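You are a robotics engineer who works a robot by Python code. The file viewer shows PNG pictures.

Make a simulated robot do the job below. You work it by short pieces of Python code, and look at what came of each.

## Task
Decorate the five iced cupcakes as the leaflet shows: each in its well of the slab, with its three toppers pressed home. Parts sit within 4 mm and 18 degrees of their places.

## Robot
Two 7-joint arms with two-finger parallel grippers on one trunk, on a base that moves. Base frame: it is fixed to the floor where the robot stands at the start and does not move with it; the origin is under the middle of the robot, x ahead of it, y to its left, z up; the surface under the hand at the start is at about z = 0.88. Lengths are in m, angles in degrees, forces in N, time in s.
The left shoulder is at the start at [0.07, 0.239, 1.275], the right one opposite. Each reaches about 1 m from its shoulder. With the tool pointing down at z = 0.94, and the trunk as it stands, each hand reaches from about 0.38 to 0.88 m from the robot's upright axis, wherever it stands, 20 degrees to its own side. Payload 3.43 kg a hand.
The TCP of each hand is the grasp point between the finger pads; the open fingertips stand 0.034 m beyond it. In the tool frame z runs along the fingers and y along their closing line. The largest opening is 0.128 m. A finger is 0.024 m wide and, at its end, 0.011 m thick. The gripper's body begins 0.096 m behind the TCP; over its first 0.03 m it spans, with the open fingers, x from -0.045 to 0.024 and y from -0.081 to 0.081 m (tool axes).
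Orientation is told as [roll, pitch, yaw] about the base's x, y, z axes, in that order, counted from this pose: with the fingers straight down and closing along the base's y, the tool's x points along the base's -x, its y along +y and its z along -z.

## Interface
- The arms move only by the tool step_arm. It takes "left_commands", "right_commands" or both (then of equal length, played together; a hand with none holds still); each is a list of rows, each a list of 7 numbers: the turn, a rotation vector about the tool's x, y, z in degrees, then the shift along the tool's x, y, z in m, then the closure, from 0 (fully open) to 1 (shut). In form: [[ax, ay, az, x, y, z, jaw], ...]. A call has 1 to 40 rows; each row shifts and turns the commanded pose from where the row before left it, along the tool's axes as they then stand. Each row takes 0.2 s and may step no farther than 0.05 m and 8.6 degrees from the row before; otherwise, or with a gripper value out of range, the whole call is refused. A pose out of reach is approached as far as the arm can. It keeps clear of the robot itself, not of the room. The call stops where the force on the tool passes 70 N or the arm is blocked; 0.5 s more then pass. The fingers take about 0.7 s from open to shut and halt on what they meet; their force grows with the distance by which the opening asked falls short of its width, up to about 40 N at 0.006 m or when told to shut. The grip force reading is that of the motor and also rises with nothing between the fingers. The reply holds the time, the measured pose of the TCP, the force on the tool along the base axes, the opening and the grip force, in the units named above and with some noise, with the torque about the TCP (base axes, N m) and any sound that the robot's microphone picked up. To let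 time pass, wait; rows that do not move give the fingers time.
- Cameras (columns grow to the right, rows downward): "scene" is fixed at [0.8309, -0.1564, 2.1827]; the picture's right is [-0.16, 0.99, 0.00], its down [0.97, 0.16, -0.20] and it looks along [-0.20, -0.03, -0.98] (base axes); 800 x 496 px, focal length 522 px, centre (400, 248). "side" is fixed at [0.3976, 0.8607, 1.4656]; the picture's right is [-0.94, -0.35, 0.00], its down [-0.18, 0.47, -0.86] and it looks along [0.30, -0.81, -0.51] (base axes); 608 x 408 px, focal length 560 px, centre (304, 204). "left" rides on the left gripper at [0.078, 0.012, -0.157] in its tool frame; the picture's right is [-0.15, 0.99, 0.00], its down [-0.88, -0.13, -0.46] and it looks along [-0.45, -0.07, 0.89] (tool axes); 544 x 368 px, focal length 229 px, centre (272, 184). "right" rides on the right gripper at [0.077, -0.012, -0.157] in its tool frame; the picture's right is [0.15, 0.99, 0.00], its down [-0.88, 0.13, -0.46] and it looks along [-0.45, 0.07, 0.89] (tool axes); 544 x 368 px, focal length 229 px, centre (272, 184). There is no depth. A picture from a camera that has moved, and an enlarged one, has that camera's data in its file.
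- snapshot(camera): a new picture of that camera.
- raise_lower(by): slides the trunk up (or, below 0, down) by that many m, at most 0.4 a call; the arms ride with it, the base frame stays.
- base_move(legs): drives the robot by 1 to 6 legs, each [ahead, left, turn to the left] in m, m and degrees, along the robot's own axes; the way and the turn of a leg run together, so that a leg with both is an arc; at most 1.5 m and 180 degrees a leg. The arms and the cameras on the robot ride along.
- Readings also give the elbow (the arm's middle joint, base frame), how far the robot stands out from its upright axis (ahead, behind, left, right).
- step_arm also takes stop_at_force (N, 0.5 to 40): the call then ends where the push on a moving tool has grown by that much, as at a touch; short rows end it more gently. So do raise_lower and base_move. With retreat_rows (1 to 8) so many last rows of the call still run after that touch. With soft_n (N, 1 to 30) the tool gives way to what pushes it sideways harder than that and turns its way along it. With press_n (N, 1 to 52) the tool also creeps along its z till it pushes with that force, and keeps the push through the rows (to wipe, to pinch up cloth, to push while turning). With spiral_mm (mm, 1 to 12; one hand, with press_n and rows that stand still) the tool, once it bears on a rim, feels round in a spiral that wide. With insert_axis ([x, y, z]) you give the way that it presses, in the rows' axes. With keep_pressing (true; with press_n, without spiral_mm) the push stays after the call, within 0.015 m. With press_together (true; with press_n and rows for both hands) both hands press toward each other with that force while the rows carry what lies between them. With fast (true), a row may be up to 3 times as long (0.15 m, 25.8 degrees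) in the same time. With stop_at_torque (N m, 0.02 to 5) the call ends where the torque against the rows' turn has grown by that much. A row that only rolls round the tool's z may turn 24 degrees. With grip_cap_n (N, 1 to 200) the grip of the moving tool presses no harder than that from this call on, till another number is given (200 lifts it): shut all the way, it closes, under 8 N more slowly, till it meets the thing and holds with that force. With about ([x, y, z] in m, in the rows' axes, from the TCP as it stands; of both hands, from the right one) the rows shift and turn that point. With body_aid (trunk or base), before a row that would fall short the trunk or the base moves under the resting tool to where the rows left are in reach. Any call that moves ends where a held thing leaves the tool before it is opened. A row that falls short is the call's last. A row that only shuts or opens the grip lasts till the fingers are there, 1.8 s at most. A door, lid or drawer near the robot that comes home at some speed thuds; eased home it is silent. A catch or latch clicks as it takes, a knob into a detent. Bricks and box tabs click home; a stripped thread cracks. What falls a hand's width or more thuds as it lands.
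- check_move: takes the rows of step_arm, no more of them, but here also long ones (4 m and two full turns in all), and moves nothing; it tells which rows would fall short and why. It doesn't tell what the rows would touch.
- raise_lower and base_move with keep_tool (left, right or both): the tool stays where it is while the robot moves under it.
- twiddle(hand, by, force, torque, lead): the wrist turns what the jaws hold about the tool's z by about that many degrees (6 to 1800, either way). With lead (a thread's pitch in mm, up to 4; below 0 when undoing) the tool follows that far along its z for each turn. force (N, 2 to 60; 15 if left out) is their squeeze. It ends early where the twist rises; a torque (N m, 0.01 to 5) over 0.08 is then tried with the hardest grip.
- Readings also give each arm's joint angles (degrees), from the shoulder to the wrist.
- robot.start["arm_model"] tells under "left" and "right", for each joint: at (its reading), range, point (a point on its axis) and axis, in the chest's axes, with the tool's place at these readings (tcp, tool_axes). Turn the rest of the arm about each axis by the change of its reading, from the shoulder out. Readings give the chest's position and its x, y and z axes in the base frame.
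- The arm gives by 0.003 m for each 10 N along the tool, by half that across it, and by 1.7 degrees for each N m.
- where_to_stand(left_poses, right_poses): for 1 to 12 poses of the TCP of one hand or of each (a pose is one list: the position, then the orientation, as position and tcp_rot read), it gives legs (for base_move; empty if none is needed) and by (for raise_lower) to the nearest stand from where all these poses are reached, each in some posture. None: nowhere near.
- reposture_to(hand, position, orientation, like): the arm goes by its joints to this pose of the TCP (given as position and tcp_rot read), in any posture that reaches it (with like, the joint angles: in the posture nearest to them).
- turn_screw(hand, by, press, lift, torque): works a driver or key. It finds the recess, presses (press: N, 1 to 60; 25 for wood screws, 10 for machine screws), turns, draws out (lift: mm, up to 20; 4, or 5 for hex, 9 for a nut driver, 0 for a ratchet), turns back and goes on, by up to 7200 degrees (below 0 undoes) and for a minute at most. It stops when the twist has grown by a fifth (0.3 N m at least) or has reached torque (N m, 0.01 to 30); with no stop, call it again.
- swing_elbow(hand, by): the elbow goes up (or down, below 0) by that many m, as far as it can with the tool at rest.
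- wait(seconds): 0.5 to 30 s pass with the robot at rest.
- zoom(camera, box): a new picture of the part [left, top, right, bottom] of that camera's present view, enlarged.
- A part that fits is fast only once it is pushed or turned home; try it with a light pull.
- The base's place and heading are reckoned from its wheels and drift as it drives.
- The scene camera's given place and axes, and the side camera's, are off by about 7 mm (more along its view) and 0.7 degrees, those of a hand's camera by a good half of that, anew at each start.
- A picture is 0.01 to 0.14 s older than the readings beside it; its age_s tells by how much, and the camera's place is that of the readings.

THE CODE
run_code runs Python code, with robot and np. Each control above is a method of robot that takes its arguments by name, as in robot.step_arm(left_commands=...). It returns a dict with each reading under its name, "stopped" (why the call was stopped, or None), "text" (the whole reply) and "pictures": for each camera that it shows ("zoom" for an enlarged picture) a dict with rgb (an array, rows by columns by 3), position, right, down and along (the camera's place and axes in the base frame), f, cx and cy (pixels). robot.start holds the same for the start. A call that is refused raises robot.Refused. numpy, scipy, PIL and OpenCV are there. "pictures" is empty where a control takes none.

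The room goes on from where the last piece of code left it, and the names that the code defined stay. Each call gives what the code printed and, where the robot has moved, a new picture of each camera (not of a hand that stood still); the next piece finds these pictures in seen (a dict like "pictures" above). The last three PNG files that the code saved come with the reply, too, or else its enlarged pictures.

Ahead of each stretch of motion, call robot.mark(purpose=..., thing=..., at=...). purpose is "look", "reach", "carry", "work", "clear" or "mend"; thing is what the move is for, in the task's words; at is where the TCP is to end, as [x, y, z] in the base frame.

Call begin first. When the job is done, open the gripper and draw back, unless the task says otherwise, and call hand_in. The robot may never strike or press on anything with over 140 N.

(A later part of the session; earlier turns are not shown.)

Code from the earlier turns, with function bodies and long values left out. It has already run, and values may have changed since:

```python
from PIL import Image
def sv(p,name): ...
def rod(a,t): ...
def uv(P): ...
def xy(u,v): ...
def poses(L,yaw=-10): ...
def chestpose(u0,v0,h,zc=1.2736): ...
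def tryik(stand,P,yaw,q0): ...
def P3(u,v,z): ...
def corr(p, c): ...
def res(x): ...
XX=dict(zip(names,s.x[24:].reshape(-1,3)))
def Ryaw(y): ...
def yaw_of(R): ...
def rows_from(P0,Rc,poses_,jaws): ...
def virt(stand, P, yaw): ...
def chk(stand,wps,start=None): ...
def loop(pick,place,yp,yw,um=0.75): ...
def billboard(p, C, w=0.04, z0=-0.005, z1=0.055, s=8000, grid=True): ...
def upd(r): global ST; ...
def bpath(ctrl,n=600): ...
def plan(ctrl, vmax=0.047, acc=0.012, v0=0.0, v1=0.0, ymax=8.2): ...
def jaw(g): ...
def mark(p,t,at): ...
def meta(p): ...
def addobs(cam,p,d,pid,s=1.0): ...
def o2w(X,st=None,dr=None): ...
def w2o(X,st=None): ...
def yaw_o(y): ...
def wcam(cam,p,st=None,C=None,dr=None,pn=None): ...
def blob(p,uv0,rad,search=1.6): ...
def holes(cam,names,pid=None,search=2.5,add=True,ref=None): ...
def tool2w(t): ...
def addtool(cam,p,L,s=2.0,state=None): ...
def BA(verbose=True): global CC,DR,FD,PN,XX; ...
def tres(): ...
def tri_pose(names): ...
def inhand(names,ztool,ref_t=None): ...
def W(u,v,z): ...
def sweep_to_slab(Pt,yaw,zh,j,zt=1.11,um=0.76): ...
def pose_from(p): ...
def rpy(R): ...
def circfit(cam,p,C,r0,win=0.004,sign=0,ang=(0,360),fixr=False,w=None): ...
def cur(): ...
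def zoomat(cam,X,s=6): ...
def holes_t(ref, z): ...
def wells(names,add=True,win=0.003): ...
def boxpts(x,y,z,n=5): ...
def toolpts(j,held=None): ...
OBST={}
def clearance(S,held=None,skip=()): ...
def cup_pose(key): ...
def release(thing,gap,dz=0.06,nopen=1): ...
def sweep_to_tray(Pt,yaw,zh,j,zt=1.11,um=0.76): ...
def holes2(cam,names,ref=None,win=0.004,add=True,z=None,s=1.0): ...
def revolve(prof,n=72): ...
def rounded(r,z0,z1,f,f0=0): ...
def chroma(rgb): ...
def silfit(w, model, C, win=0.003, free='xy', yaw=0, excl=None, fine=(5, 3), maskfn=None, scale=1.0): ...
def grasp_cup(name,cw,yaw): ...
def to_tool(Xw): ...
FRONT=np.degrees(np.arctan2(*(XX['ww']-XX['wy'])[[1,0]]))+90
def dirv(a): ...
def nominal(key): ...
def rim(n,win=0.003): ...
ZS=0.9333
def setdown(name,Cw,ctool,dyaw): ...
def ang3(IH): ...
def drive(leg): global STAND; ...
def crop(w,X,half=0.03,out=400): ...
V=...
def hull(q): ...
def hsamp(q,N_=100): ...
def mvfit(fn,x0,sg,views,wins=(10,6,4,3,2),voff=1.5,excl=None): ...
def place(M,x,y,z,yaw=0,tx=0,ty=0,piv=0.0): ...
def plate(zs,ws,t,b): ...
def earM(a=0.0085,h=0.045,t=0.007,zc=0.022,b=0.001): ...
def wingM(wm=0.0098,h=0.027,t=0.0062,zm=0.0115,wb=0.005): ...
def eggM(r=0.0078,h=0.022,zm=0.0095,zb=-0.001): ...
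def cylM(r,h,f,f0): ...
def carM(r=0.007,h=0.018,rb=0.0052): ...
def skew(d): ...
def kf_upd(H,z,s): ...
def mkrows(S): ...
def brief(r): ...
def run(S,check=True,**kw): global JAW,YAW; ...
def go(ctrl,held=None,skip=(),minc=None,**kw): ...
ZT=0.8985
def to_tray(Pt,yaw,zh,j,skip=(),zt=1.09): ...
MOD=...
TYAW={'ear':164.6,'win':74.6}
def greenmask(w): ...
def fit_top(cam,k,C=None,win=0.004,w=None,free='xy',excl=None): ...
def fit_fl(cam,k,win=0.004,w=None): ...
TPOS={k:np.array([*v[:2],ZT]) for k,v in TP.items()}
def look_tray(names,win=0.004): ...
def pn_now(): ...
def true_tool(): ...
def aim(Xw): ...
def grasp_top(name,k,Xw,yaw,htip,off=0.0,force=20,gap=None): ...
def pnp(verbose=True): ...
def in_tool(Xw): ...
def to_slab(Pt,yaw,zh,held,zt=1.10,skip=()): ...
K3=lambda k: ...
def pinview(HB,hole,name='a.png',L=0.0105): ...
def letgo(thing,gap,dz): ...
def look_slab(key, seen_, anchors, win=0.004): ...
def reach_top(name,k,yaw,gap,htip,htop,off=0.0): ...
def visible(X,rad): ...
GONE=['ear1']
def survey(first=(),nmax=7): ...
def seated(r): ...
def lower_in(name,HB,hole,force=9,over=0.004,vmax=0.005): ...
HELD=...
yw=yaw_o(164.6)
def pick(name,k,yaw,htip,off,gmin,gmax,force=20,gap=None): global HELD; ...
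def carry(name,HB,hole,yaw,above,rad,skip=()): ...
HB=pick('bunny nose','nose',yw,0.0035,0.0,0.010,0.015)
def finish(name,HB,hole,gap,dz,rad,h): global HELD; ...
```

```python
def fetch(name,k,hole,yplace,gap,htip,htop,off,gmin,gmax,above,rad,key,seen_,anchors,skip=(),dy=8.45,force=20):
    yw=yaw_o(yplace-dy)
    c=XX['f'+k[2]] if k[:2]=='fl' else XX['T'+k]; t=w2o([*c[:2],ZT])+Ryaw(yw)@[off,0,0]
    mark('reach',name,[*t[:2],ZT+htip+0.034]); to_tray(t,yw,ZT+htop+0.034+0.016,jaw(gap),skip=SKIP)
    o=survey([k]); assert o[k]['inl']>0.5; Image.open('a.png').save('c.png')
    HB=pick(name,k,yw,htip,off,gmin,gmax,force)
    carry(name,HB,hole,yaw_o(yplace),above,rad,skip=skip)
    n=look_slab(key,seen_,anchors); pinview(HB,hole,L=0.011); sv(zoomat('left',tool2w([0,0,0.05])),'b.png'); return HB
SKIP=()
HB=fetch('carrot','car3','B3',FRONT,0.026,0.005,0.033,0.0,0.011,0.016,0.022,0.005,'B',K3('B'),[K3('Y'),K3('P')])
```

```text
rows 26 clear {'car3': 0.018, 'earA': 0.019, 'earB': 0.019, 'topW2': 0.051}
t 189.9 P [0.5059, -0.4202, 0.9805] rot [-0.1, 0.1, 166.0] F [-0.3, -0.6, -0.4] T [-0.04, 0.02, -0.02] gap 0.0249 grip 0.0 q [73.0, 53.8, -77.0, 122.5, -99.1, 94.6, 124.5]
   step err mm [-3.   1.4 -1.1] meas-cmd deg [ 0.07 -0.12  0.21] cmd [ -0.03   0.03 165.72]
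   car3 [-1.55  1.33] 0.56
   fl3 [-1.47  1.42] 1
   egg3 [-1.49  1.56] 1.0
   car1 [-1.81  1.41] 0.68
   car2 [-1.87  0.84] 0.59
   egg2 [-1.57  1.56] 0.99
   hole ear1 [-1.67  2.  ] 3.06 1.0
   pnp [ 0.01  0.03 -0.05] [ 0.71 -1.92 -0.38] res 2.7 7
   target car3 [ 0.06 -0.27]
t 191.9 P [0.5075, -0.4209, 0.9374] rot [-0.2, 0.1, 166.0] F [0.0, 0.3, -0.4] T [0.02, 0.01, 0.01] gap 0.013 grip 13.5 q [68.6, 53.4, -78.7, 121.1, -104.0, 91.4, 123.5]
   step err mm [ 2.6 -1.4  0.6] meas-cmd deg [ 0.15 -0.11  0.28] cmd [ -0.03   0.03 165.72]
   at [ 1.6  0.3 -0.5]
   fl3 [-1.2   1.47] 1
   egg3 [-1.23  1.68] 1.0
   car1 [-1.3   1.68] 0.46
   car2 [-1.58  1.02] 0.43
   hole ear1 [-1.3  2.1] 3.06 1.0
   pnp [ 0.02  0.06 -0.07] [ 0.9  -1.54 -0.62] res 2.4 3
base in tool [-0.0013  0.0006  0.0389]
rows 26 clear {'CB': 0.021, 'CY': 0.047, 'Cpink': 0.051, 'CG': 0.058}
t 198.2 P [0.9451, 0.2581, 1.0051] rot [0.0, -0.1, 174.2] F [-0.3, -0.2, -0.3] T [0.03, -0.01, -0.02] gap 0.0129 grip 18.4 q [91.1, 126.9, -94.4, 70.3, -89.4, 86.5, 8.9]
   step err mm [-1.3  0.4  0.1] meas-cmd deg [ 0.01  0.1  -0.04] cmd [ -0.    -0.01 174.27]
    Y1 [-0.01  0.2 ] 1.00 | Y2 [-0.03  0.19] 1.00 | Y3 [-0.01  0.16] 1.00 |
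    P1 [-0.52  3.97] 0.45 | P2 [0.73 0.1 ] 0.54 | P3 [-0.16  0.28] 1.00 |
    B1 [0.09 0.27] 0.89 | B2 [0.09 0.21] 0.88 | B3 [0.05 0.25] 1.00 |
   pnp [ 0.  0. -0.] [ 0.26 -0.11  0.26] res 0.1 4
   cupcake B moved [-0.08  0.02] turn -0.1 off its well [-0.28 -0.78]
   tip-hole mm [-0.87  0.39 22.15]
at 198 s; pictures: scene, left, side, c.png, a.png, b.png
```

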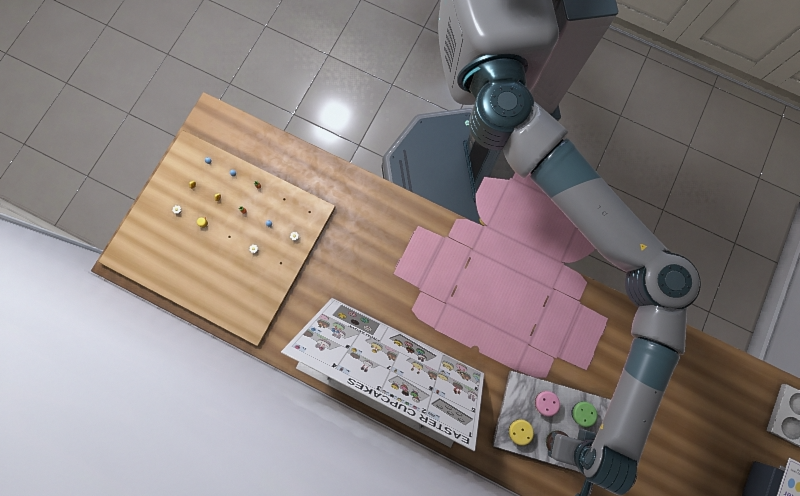

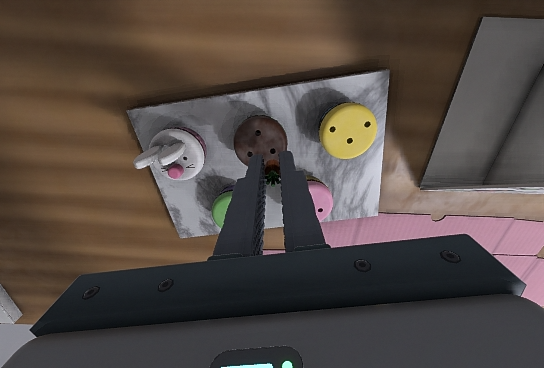

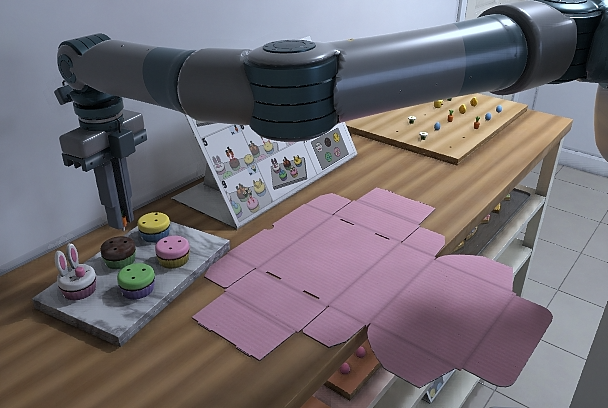

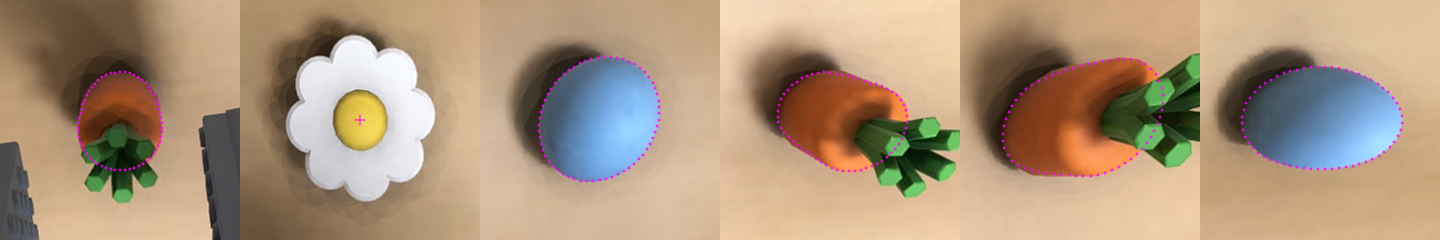

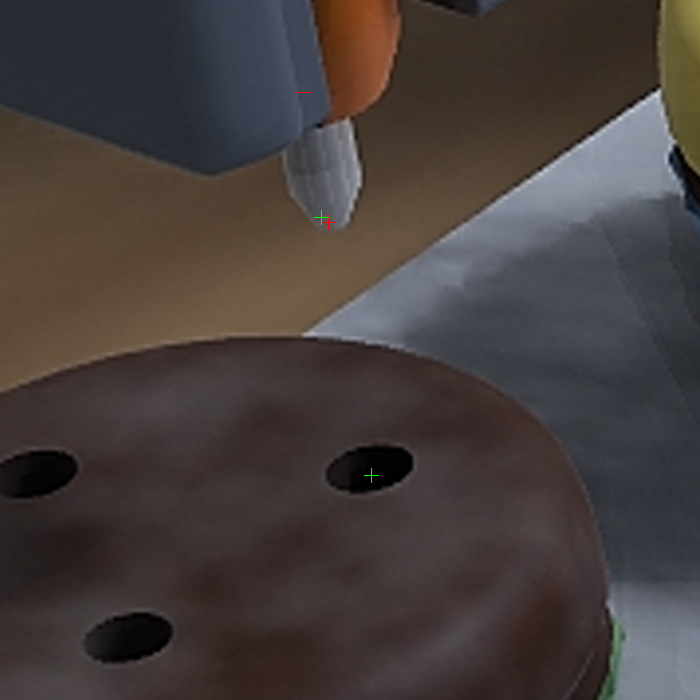

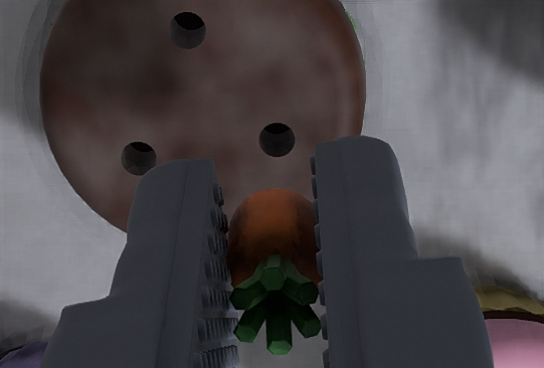

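```python
ok=finish('carrot',HB,'B3',0.024,0.045,0.0071,0.033)
assert ok
Image.open('a.png').save('d.png')
look_slab('B',['B2'],[K3('Y')])
HB=fetch('carrot','car2','B2',FRONT,0.026,0.005,0.033,0.003,0.011,0.016,0.03,0.005,'B',['B2'],[K3('Y'),['P3']],skip=('topB3',))
Image.open('d.png').save('c.png')
```

```text
t 200.8 P [0.9452, 0.259, 0.9716] rot [-0.1, 0.3, 174.4] F [-0.3, 0.9, 3.6] T [0.05, 0.02, 0.0] gap 0.0129 grip 19.1 q [94.1, 126.6, -99.6, 69.7, -90.3, 83.1, 9.0]
    ['heard: snap', "stopped in row 8 (left hand): the force on the tool changed by as much as was asked; the commanded pose now lies on the row's line, as far along as the tool got"]
   step err mm [-0.8  1.3  3.7] meas-cmd deg [ 0.06 -0.32  0.13] cmd [ -0.    -0.01 174.27]
   to home mm [-0.8  1.3 -0.3]
t 202.7 P [0.9451, 0.2582, 1.0144] rot [-0.2, 0.3, 174.4] F [0.2, 0.4, -0.8] T [0.02, -0.01, 0.03] gap 0.0239 grip 0.1 q [89.4, 127.1, -93.1, 70.9, -88.6, 86.5, 9.4]
   step err mm [-0.1 -0.8 -2.2] meas-cmd deg [ 0.16 -0.33  0.13] cmd [ -0.    -0.01 174.27]
    Y1 [-1.11 -0.54] 1.00 | Y2 [-1.15 -0.58] 1.00 | Y3 [-1.12 -0.62] 1.00 |
    B2 [-1.61  0.11] 0.96 |
   pnp [ 0.01 -0.01 -0.01] [-0.65 -0.87  0.05] res 0.1 3
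   cupcake B moved [-0.54  0.5 ] turn 0 off its well [-0.82 -0.29]
rows 26 clear {'car2': 0.018, 'topB3': 0.022, 'wing2': 0.043, 'egg3': 0.047}
t 209.3 P [0.5417, -0.5861, 0.9811] rot [-0.2, 0.1, 165.7] F [0.1, 0.1, 0.5] T [0.0, 0.02, 0.0] gap 0.0259 grip 0.0 q [77.6, 38.3, -77.6, 88.3, -100.1, 94.2, 105.7]
   step err mm [2.2 0.5 1.1] meas-cmd deg [ 0.17 -0.15 -0.09] cmd [  0.02   0.01 165.83]
   car2 [-0.85 -0.62] 0.59
   egg3 [-0.74 -0.22] 0.97
   wing2 [-0.8  -0.68] 0.62
   car1 [-1.32 -0.11] 0.73
   fl2 [-0.63 -0.02] 1
   head [-0.56 -0.66] 0.6
   fl3 [-0.92  0.08] 0.97
   wing1 [-1.53 -1.23] 0.42
   hole ear2 [-0.54 -0.75] 2.85 1.0
   hole nose [-0.71 -0.19] 3.09 0.99
   hole car3 [-1.19 -0.14] 3.04 1.0
   pnp [ 0.02 -0.01  0.05] [-0.61 -0.47  0.46] res 1.8 8
   new Hnose [-0.22 -0.22  0.  ]
   new Hcar3 [-0.25 -0.24  0.  ]
   target car2 [-0.13 -0.23]
t 211.5 P [0.5383, -0.5867, 0.9384] rot [-0.3, 0.2, 165.7] F [1.7, 1.2, 0.4] T [0.05, -0.03, -0.01] gap 0.013 grip 17.4 q [74.2, 37.4, -78.8, 86.9, -102.8, 90.8, 105.3]
   step err mm [-0.  -0.1  1.3] meas-cmd deg [ 0.26 -0.27 -0.17] cmd [  0.02   0.01 165.87]
   at [ 1.5  0.8 -0.3]
   egg3 [0.71 1.13] 0.98
   wing2 [0.77 0.93] 0.52
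   fl2 [0.81 1.14] 1
   head [0.66 0.85] 0.64
   egg2 [0.98 1.03] 0.99
   hole ear2 [0.59 0.42] 2.81 0.88
   hole nose [1.14 1.43] 3.1 0.99
   hole car3 [0.57 1.93] 3.06 1.0
   pnp [ 0.02  0.13 -0.  ] [0.75 0.17 0.55] res 3.6 7
base in tool [-0.0036 -0.0004  0.0389]
rows 29 clear {'CB': 0.029, 'wall': 0.04, 'earB': 0.05, 'CY': 0.061}
t 218.4 P [0.9678, 0.2687, 1.011] rot [-0.3, 0.2, 174.1] F [0.2, 0.3, 0.3] T [0.0, 0.01, 0.0] gap 0.013 grip 17.7 q [91.3, 123.7, -93.4, 63.0, -89.9, 87.4, 4.8]
   step err mm [-0.2 -0.4 -2.7] meas-cmd deg [ 0.28 -0.23 -0.14] cmd [  0.05  -0.01 174.24]
    Y1 [-1.32 -0.33] 1.00 | Y2 [-1.29 -0.4 ] 1.00 | Y3 [-1.23 -0.38] 1.00 |
    P3 [-1.58 -0.62] 1.00 |
    B2 [-1.56 -0.24] 1.00 |
   pnp [ 0.03 -0.02  0.02] [-0.53 -0.99 -0.17] res 1.0 4
   cupcake B moved [-0.28  0.05] turn 0 off its well [-1.11 -0.24]
   tip-hole mm [-0.85  0.22 29.8 ]
at 218 s; pictures: scene, left, side, a.png, b.png, c.png
```

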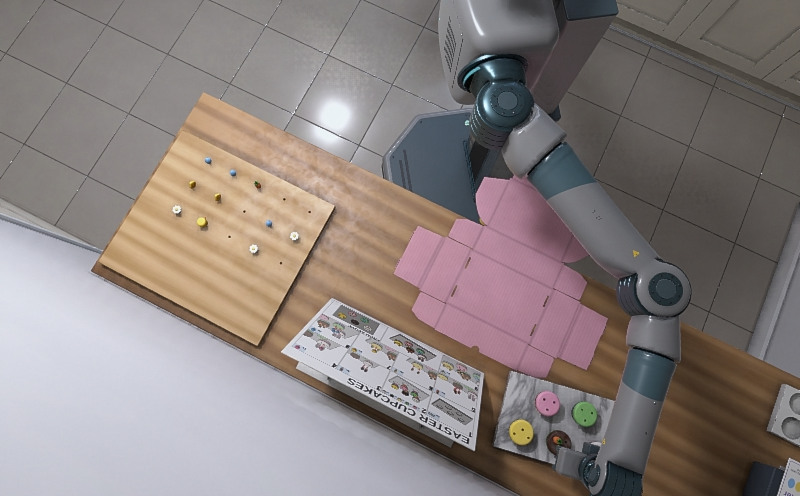

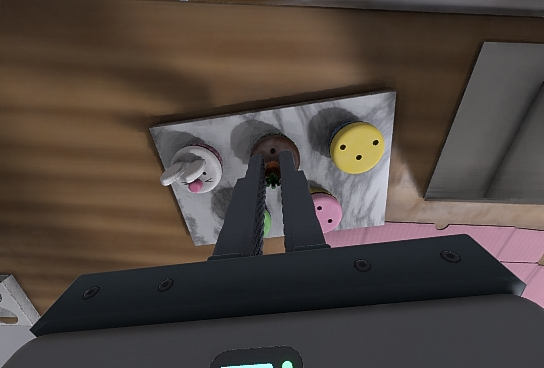

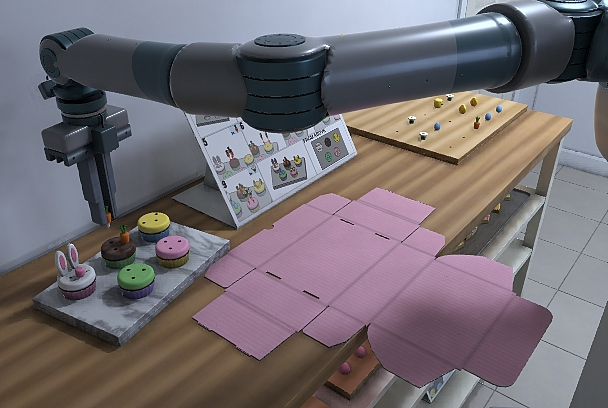

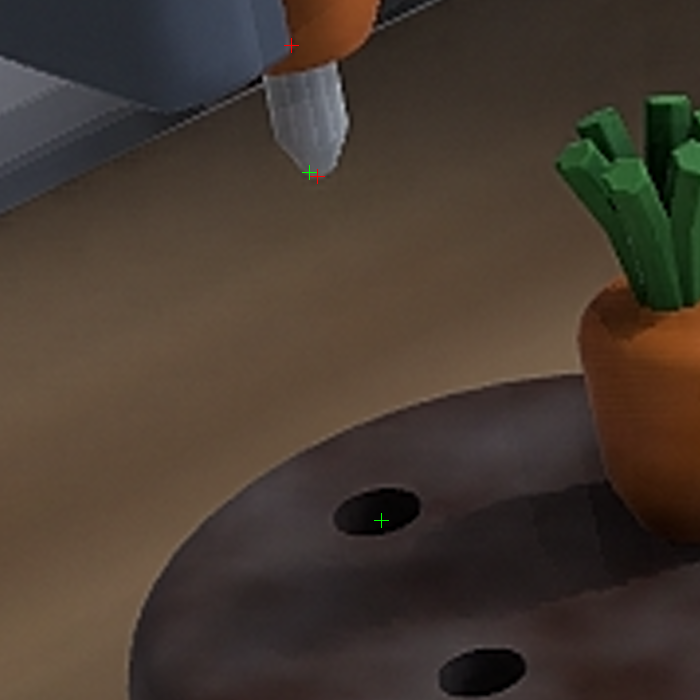

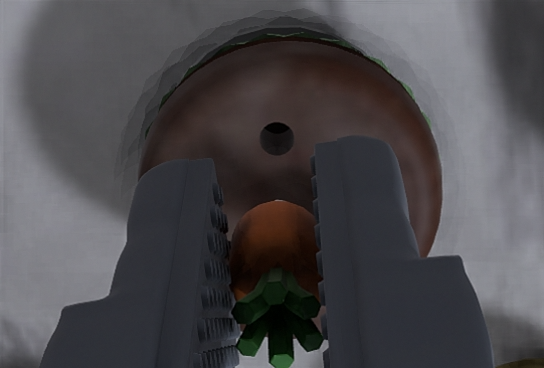

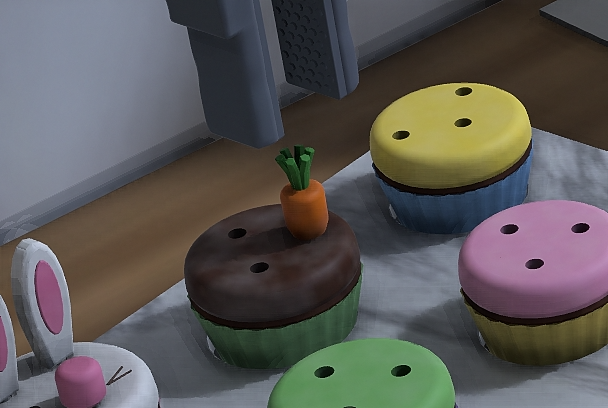

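```python
print([round(XX[k][2],4) for k in ('Y1','P1','G1')]); ZS=float(np.mean([XX[k][2] for k in K3('Y')+K3('P')+K3('G')])); print(ZS)
ok=finish('carrot',HB,'B2',0.022,0.045,0.0071,0.033)
assert ok
Image.open('a.png').save('d.png')
XX.pop('Hear2'); GONE.remove('ear2'); TPOS.pop('ear2')
HB=fetch('carrot','car1','B1',FRONT-60,0.026,0.005,0.033,-0.003,0.011,0.016,0.035,0.005,'B',['B1'],[K3('Y'),K3('P')],skip=('topB3','topB2'))
Image.open('d.png').save('c.png')
```

```text
[np.float64(0.9338), np.float64(0.9338), np.float64(0.9338)]
0.9337811176947777
t 221.3 P [0.9692, 0.268, 0.9718] rot [-0.2, 0.2, 174.1] F [-1.1, -1.0, 2.2] T [-0.02, 0.04, 0.0] gap 0.013 grip 17.3 q [94.4, 123.1, -100.2, 61.5, -89.2, 82.9, 4.0]
    ['heard: snap', "stopped in row 10 (left hand): the force on the tool changed by as much as was asked; the commanded pose now lies on the row's line, as far along as the tool got"]
   step err mm [ 0.5 -0.6  5.6] meas-cmd deg [ 0.23 -0.23 -0.14] cmd [  0.05  -0.01 174.24]
   to home mm [ 0.5 -0.6  1.6]
t 223.2 P [0.9684, 0.2684, 1.0161] rot [-0.3, 0.2, 174.1] F [-0.1, 1.3, 0.6] T [0.0, -0.01, 0.01] gap 0.0221 grip 0.1 q [89.2, 123.6, -93.3, 62.7, -88.0, 86.5, 4.6]
   step err mm [-0.8  0.4 -0.7] meas-cmd deg [ 0.33 -0.24 -0.14] cmd [  0.05  -0.01 174.24]
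rows 27 clear {'car1': 0.018, 'topB2': 0.022, 'topB3': 0.022, 'wall': 0.042}
t 229.9 P [0.4633, -0.5641, 0.9799] rot [-0.3, 0.0, 105.8] F [-0.4, -0.2, -0.1] T [0.01, 0.01, 0.03] gap 0.025 grip 0.1 q [78.0, 35.4, -80.2, 98.0, -99.5, 94.3, 58.6]
   step err mm [-0.1  0.2 -1. ] meas-cmd deg [ 0.08 -0.29  0.01] cmd [ -0.05   0.   105.79]
   car1 [0.4  0.14] 0.49
   egg2 [0.24 0.23] 1.0
   egg3 [-0.32 -0.13] 1.0
   wing2 [0.55 0.11] 0.49
   fl3 [-0.46 -0.35] 0.85
   fl2 [-0.49  0.09] 1
   hole car2 [-0.24 -0.01] 3.06 0.87
   pnp [-0.01 -0.01  0.02] [ 0.11 -0.01 -0.64] res 0.5 4
   new Hcar2 [-0.13 -0.18  0.  ]
   target car1 [0.35 0.05]
Traceback (most recent call last):
  File "code66", line 6, in <module>
    HB=fetch('carrot','car1','B1',FRONT-60,0.026,0.005,0.033,-0.003,0.011,0.016,0.035,0.005,'B',['B1'],[K3('Y'),K3('P')],skip=('topB3','topB2'))
  File "code64", line 5, in fetch
    o=survey([k]); assert o[k]['inl']>0.5; Image.open('a.png').save('c.png')
                          ^^^^^^^^^^^^^^^
AssertionError
at 230 s; pictures: scene, left, side, b.png, d.png, a.png
```

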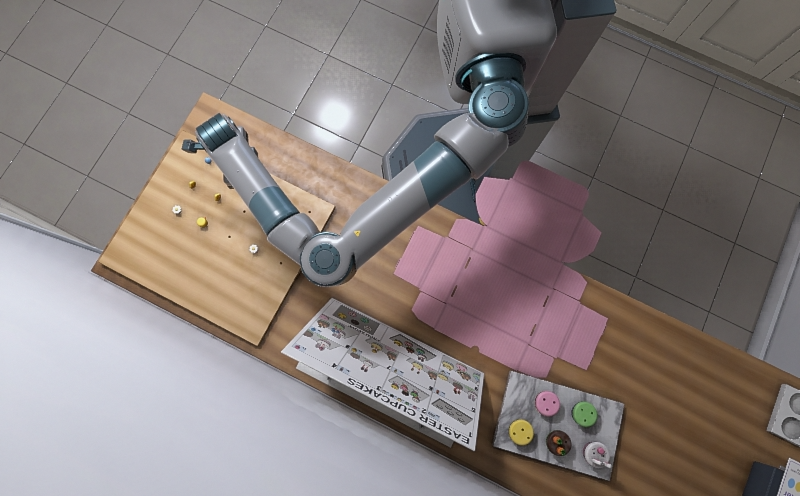

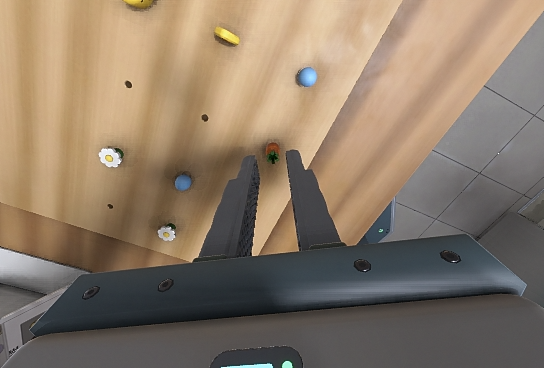

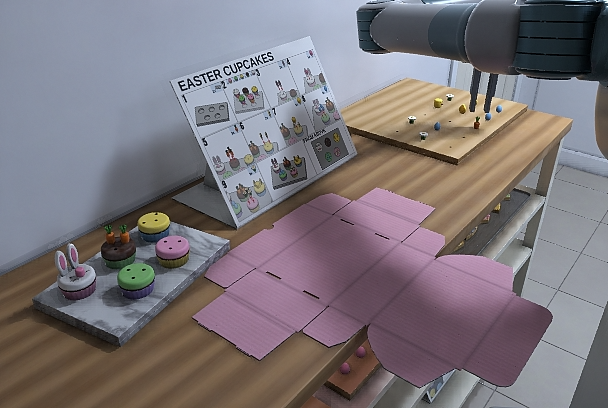

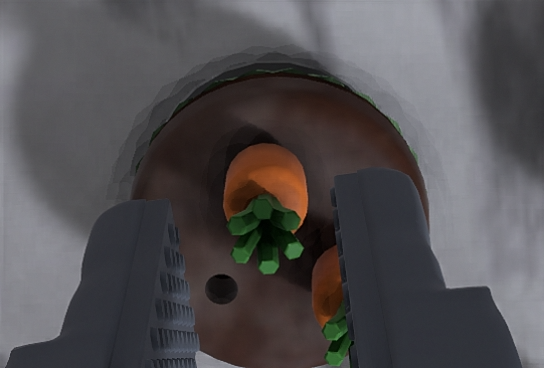

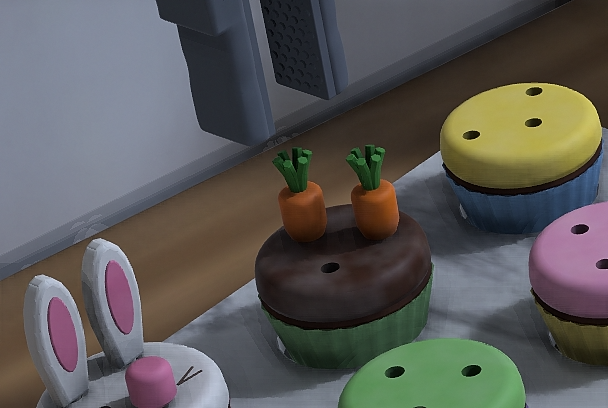

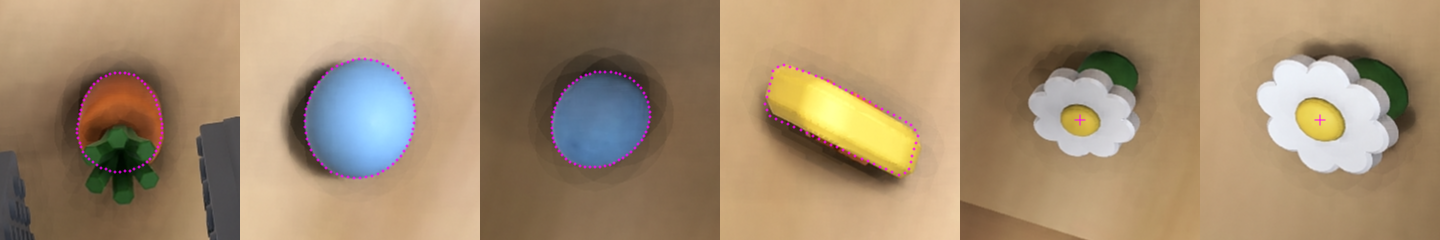

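```python
def seat_check(hole,kind,yaw=0):
    M,zc=MOD[kind]; X=np.r_[XX[hole][:2],ZS]; w=wcam('side',zoomat('side',X+[0,0,zc])); ex=None
    if kind=='car':
        gm=greenmask(w); ex=lambda Q,N: gm[np.clip(Q[:,1].astype(int),0,gm.shape[0]-1),np.clip(Q[:,0].astype(int),0,gm.shape[1]-1)]>0
    f=silfit(w,M,X,win=0.003,free='h',yaw=yaw,excl=ex); print('   seat',hole,((f['C']-X)*1e3).round(2),round(f['inl'],2)); return f
seat_check('B2','car'); seat_check('B3','car'); seat_check('W2','nos'); seat_check('W1','ear',FRONT); seat_check('W3','ear',FRONT)
yw=yaw_o(FRONT-60-8.45)
HB=pick('carrot','car1',yw,0.005,-0.003,0.011,0.016)
carry('carrot',HB,'B1',yaw_o(FRONT-60),0.035,0.005,skip=('topB3','topB2'))
look_slab('B',['B1'],[K3('Y'),K3('P')]); pinview(HB,'B1',L=0.011); sv(zoomat('left',tool2w([0,0,0.06])),'b.png')
```

```text
seat B2 [0.01 0.01 0.07] 0.76
   seat B3 [-0.13 -0.12  0.48] 0.73
   seat W2 [0.09 0.09 0.8 ] 0.99
   seat W1 [0.   0.   0.89] 0.72
   seat W3 [-0.01 -0.01  0.87] 0.74
t 232.5 P [0.4629, -0.5623, 0.9377] rot [0.1, -0.1, 105.8] F [0.0, 0.5, 0.1] T [-0.03, 0.01, 0.0] gap 0.0126 grip 18.8 q [74.5, 35.4, -81.4, 97.3, -102.6, 91.0, 58.0]
   step err mm [ 0.5 -0.6  0.8] meas-cmd deg [ 0.06  0.17 -0.02] cmd [ -0.05   0.   105.82]
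   at [-0.6 -0.8  0.7]
   egg2 [-0.37 -0.12] 0.98
   egg3 [-0.91 -0.53] 0.95
   wing2 [ 0.09 -0.2 ] 0.42
   fl2 [-1.15 -0.37] 1
   hole car2 [-0.74 -0.19] 3.06 0.88
   pnp [ 0.01 -0.02  0.  ] [-0.49  0.23 -0.39] res 0.6 4
base in tool [0.0026 0.     0.0395]
rows 30 clear {'CB': 0.035, 'earB': 0.038, 'CW': 0.054, 'CG': 0.055}
t 239.7 P [0.9453, 0.286, 1.0189] rot [-0.2, -0.2, 114.0] F [0.2, -0.3, 0.0] T [-0.02, -0.01, 0.01] gap 0.0126 grip 18.2 q [91.6, 127.5, -92.3, 67.0, -90.7, 88.6, -55.0]
   step err mm [-0.1 -0.3 -0.5] meas-cmd deg [ 0.26 -0.1  -0.24] cmd [  0.    -0.   114.23]
    Y1 [ 0.26 -0.55] 1.00 | Y2 [ 0.39 -0.49] 1.00 | Y3 [ 0.37 -0.37] 1.00 |
    P1 [ 0.53 -0.99] 1.00 | P2 [ 0.48 -0.89] 1.00 | P3 [ 0.6 -0.9] 1.00 |
    B1 [-0.13 -1.52] 1.00 |
   pnp [-0.   -0.03  0.08] [-0.02  1.02 -0.63] res 0.4 6
   cupcake B moved [-0.24 -0.7 ] turn 0 off its well [-1.34 -0.94]
   tip-hole mm [ 0.68  0.93 34.87]
at 240 s; pictures: scene, left, side, a.png, b.png
```

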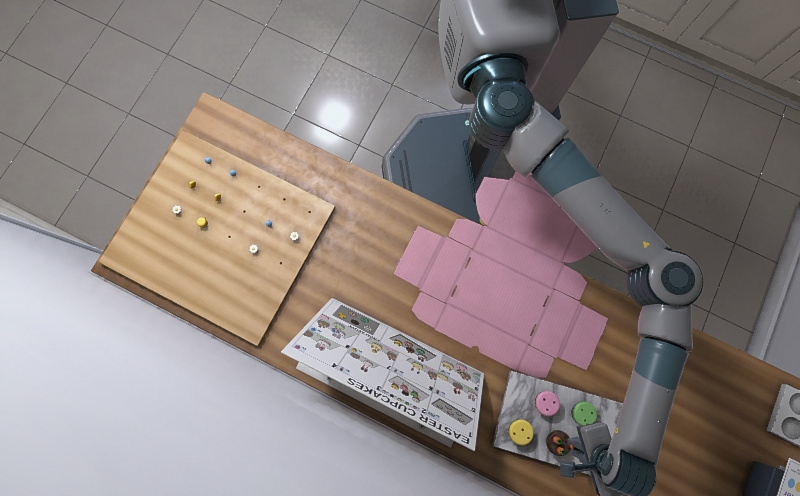

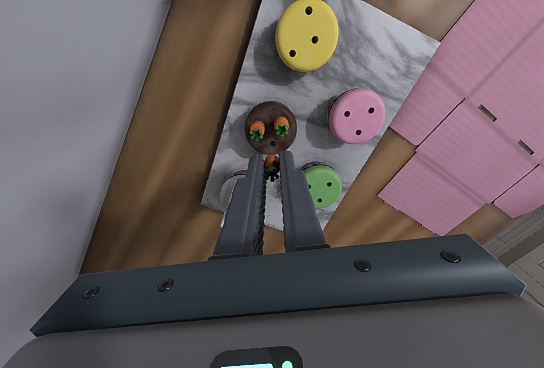

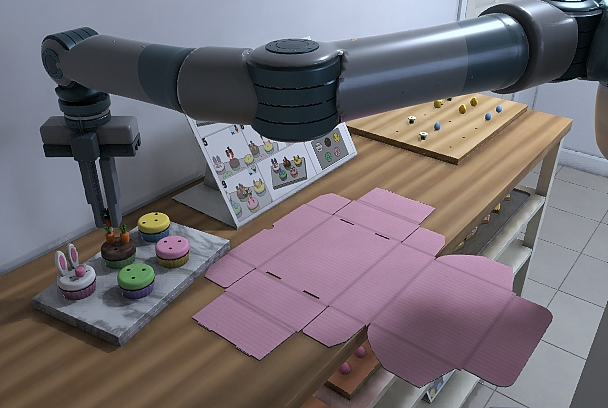

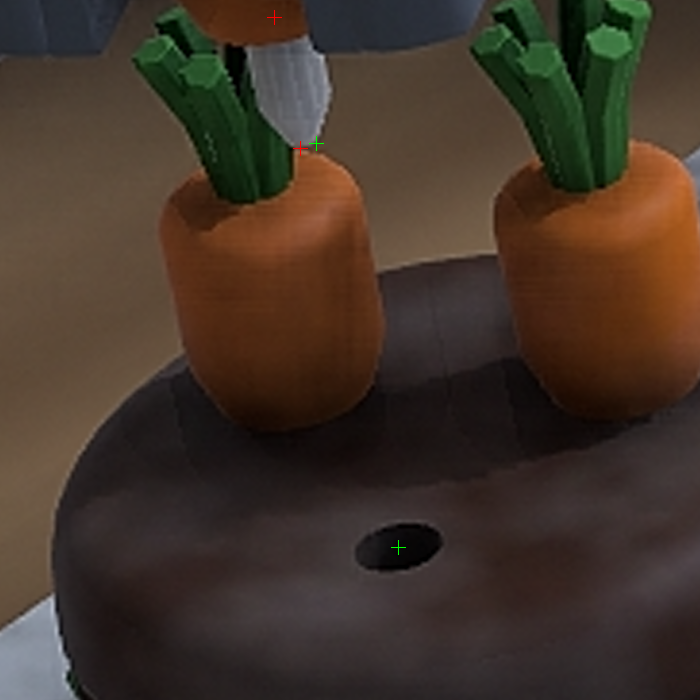

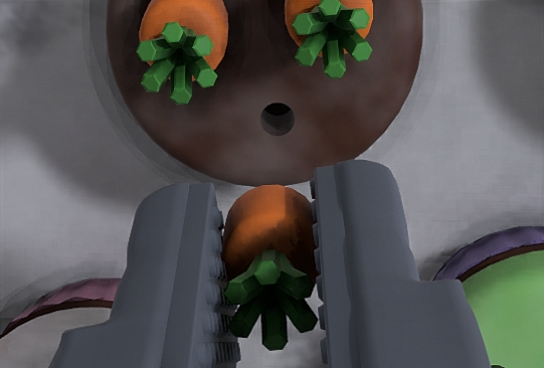

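```python
ok=finish('carrot',HB,'B1',0.022,0.045,0.0071,0.033)
assert ok
Image.open('a.png').save('d.png')
def approach(name,k,yw,gap,htip,htop,off):
    c=XX['f'+k[2]] if k[:2]=='fl' else XX['T'+k]; t=w2o([*c[:2],ZT])+Ryaw(yw)@[off,0,0]
    mark('reach',name,[*t[:2],ZT+htip+0.034]); to_tray(t,yw,ZT+htop+0.034+0.016,jaw(gap),skip=SKIP); return survey([k])
yw=yaw_o(163.5)
o=approach('chick wing','wing2',yw,0.02,0.008,0.027,0.0)
w=wcam('left',zoomat('left',TPOS['wing2']+[0,0,0.013]),pn=pn_now())
vs=[crop(w,TPOS['wing2']+[0,0,0.013],0.02,280)]+[crop(V[v],TPOS['wing2']+[0,0,0.013],0.02,280) for v in ('scene','side','L2')]
f=mvfit(lambda p:place(wingM(*p[4:9]),p[0],p[1],p[2],p[3]),[*TPOS['wing2'][:2],ZT,73.5,0.0099,0.0265,0.0061,0.0113,0.005],[.001,.001,.0005,6,.0005,.0005,.0005,.001,.001],vs,voff=2,wins=(6,4,3,2))
print(f['x'],f['inl'],f['off'].round(1),TPOS['wing2']); Image.fromarray(np.hstack(f['ims'])).save('b.png'); Image.open('d.png').save('c.png')
```

```text
t 242.3 P [0.9443, 0.2865, 0.9727] rot [-0.3, 0.1, 114.2] F [1.6, 1.2, 5.2] T [0.08, -0.1, 0.01] gap 0.0126 grip 18.6 q [97.1, 127.8, -98.4, 66.4, -92.8, 85.3, -55.4]
    ['heard: snap']
   step err mm [-0.4  1.4  3.7] meas-cmd deg [ 0.03 -0.32 -0.03] cmd [  0.    -0.   114.23]
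   to home mm [-0.4  1.4 -0.3]
t 245.2 P [0.9444, 0.2841, 1.015] rot [-0.2, 0.1, 114.2] F [0.2, -0.2, 0.1] T [0.02, -0.05, -0.01] gap 0.0218 grip 0.1 q [92.2, 127.8, -92.4, 67.3, -91.0, 88.5, -54.8]
   step err mm [ 0.1 -2.4 -2.7] meas-cmd deg [-0.01 -0.23 -0.03] cmd [  0.    -0.   114.23]
rows 29 clear {'wing2': 0.017, 'topB2': 0.019, 'topB1': 0.019, 'topB3': 0.02}
t 252.2 P [0.514, -0.6568, 0.9753] rot [-0.3, 0.1, 164.5] F [0.4, -0.3, 0.4] T [-0.02, -0.04, -0.02] gap 0.0203 grip 0.0 q [79.5, 27.6, -79.0, 72.6, -100.9, 93.0, 99.8]
   step err mm [ 0.   2.2 -1.1] meas-cmd deg [ 0.26 -0.18 -0.19] cmd [ -0.04   0.01 164.67]
   wing2 [-1.67  1.04] 0.59
   wing1 [-1.14  0.94] 0.62
   head [-1.35  0.96] 0.6
   egg1 [-0.84  0.74] 0.97
   fl1 [-0.9   1.21] 1
   egg3 [-1.41  0.6 ] 0.99
   fl2 [-1.5   0.92] 1
   fl3 [-1.59  0.8 ] 0.99
   hole ear1 [-1.51  1.03] 3.05 0.99
   hole car2 [-1.21  0.79] 3.04 0.98
   pnp [ 0.06 -0.01  0.08] [ 0.33 -1.02 -0.85] res 1.0 10
   target wing2 [-0.52  0.15]
[ 0.5041 -0.6693  0.8988 72.2145  0.0101  0.0265  0.0061  0.0117  0.0056] 0.6125 [ 0.1 -1.   0.1  0.8  0.6 -2.2 -1.  -1.3] [ 0.5039 -0.6692  0.8985]
at 252 s; pictures: scene, left, side, a.png, b.png, c.png
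```

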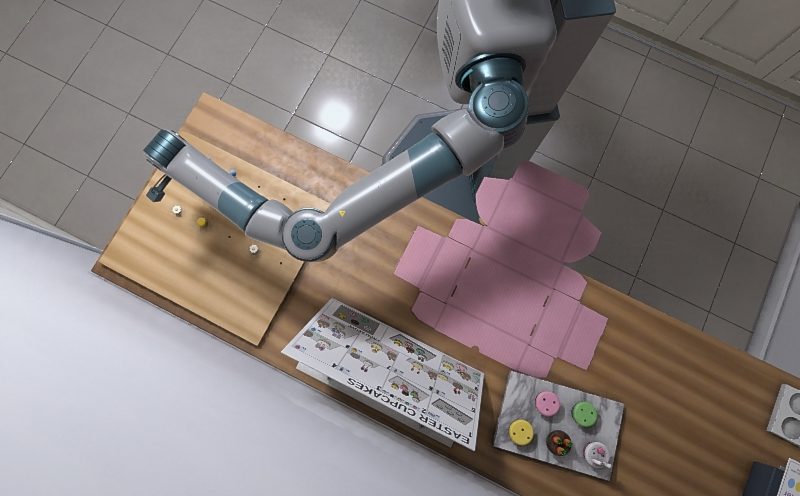

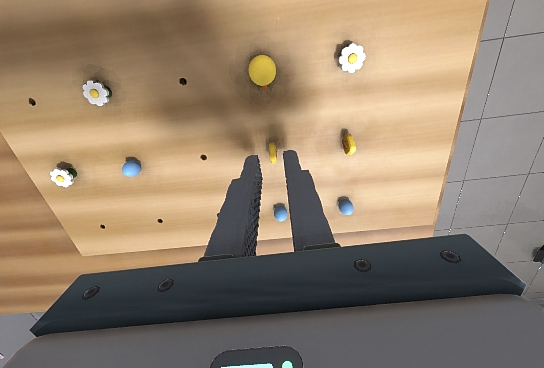

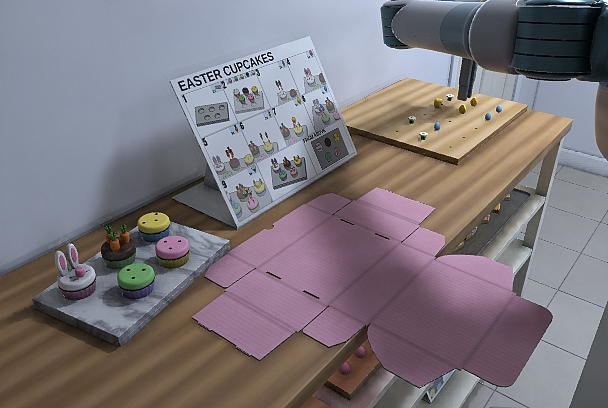

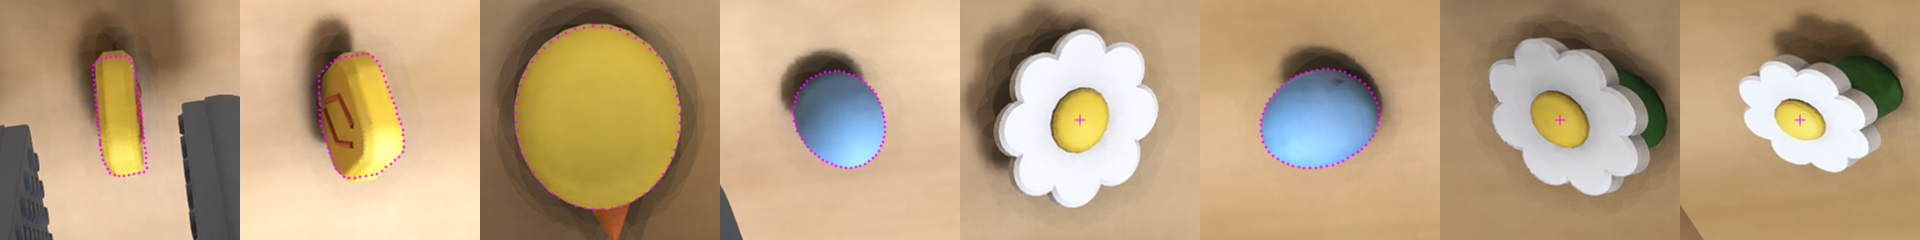

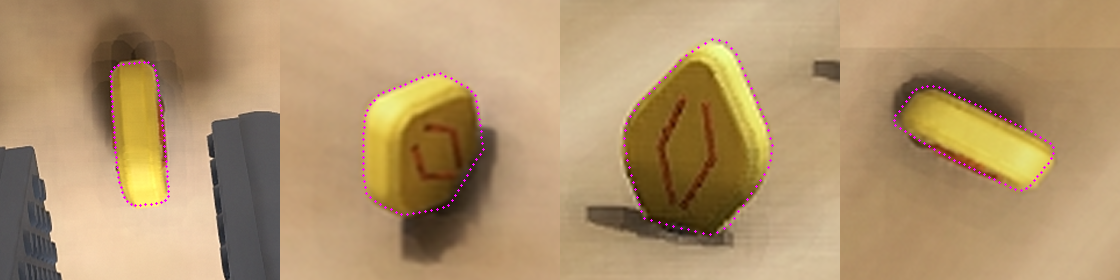

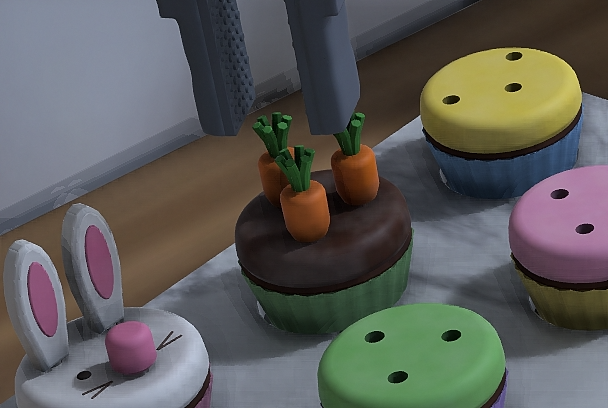

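```python
TYAW['win']=72.3; MOD['win']=(wingM(0.0101,0.0267,0.0061,0.0117,0.0056),0.013); TPOS['wing2'][:2]=f['x'][:2]
yw=yaw_o(162.4)
HB=pick('chick wing','wing2',yw,0.008,0.0,0.004,0.008)
carry('chick wing',HB,'Y3',yaw_o(FRONT),0.022,0.003)
look_slab('Y',K3('Y'),[K3('G'),K3('P')]); pinview(HB,'Y3',L=0.011); sv(zoomat('left',tool2w([0,0,0.06])),'b.png')
```

```text
t 255.0 P [0.5156, -0.6585, 0.9391] rot [0.0, 0.1, 163.7] F [-0.6, 0.8, -0.3] T [-0.01, -0.01, 0.0] gap 0.0048 grip 21.0 q [76.9, 27.3, -79.8, 71.3, -102.5, 90.0, 98.1]
   step err mm [ 1.9 -1.3 -0.3] meas-cmd deg [-0.06 -0.08  0.08] cmd [ -0.04   0.01 163.62]
   at [ 1.  -0.1 -0.5]
   head [-1.54  0.71] 0.57
   wing1 [-1.34  1.02] 0.47
   egg1 [-0.44  0.48] 0.98
   fl1 [-0.91  1.09] 1
   egg3 [-1.62 -0.11] 0.93
   hole ear1 [-1.44  0.04] 3.01 0.96
   hole car2 [-1.27  0.3 ] 3.05 0.99
   hole car1 [-1.12  0.03] 3.05 0.95
   pnp [ 0.03 -0.02  0.11] [ 0.01 -0.94 -1.24] res 1.1 6
   new Hcar1 [ 0.09 -0.13  0.  ]
base in tool [-0.0013  0.0006  0.0419]
rows 29 clear {'CY': 0.022, 'wall': 0.029, 'leaflet': 0.039, 'head': 0.067}
t 261.5 P [0.9507, 0.1652, 1.0084] rot [-0.2, 0.1, 174.2] F [0.3, -0.4, 0.2] T [-0.05, 0.02, 0.03] gap 0.0048 grip 20.8 q [89.9, 122.4, -93.5, 78.8, -89.4, 86.3, 21.9]
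   step err mm [-1.2  2.9  0.4] meas-cmd deg [ 0.19 -0.12 -0.04] cmd [ -0.01   0.01 174.3 ]
    G1 [-0.17 -0.24] 0.98 | G2 [-0.22 -0.2 ] 1.00 | G3 [-0.19 -0.1 ] 0.99 |
    P1 [-0.34  0.17] 0.88 | P2 [-0.42  0.17] 0.62 | P3 [-0.38  0.29] 0.60 |
    Y1 [-0.65  0.22] 1.00 | Y2 [-0.88 -2.9 ] 0.57 | Y3 [-0.67  0.39] 0.76 |
   pnp [ 0.   -0.01 -0.01] [ 0.09 -0.29 -0.58] res 0.5 4
   cupcake Y moved [-0.26  0.14] turn 0 off its well [-0.55 -0.52]
   tip-hole mm [ 1.17  1.06 22.76]
at 262 s; pictures: scene, left, side, a.png, b.png
```

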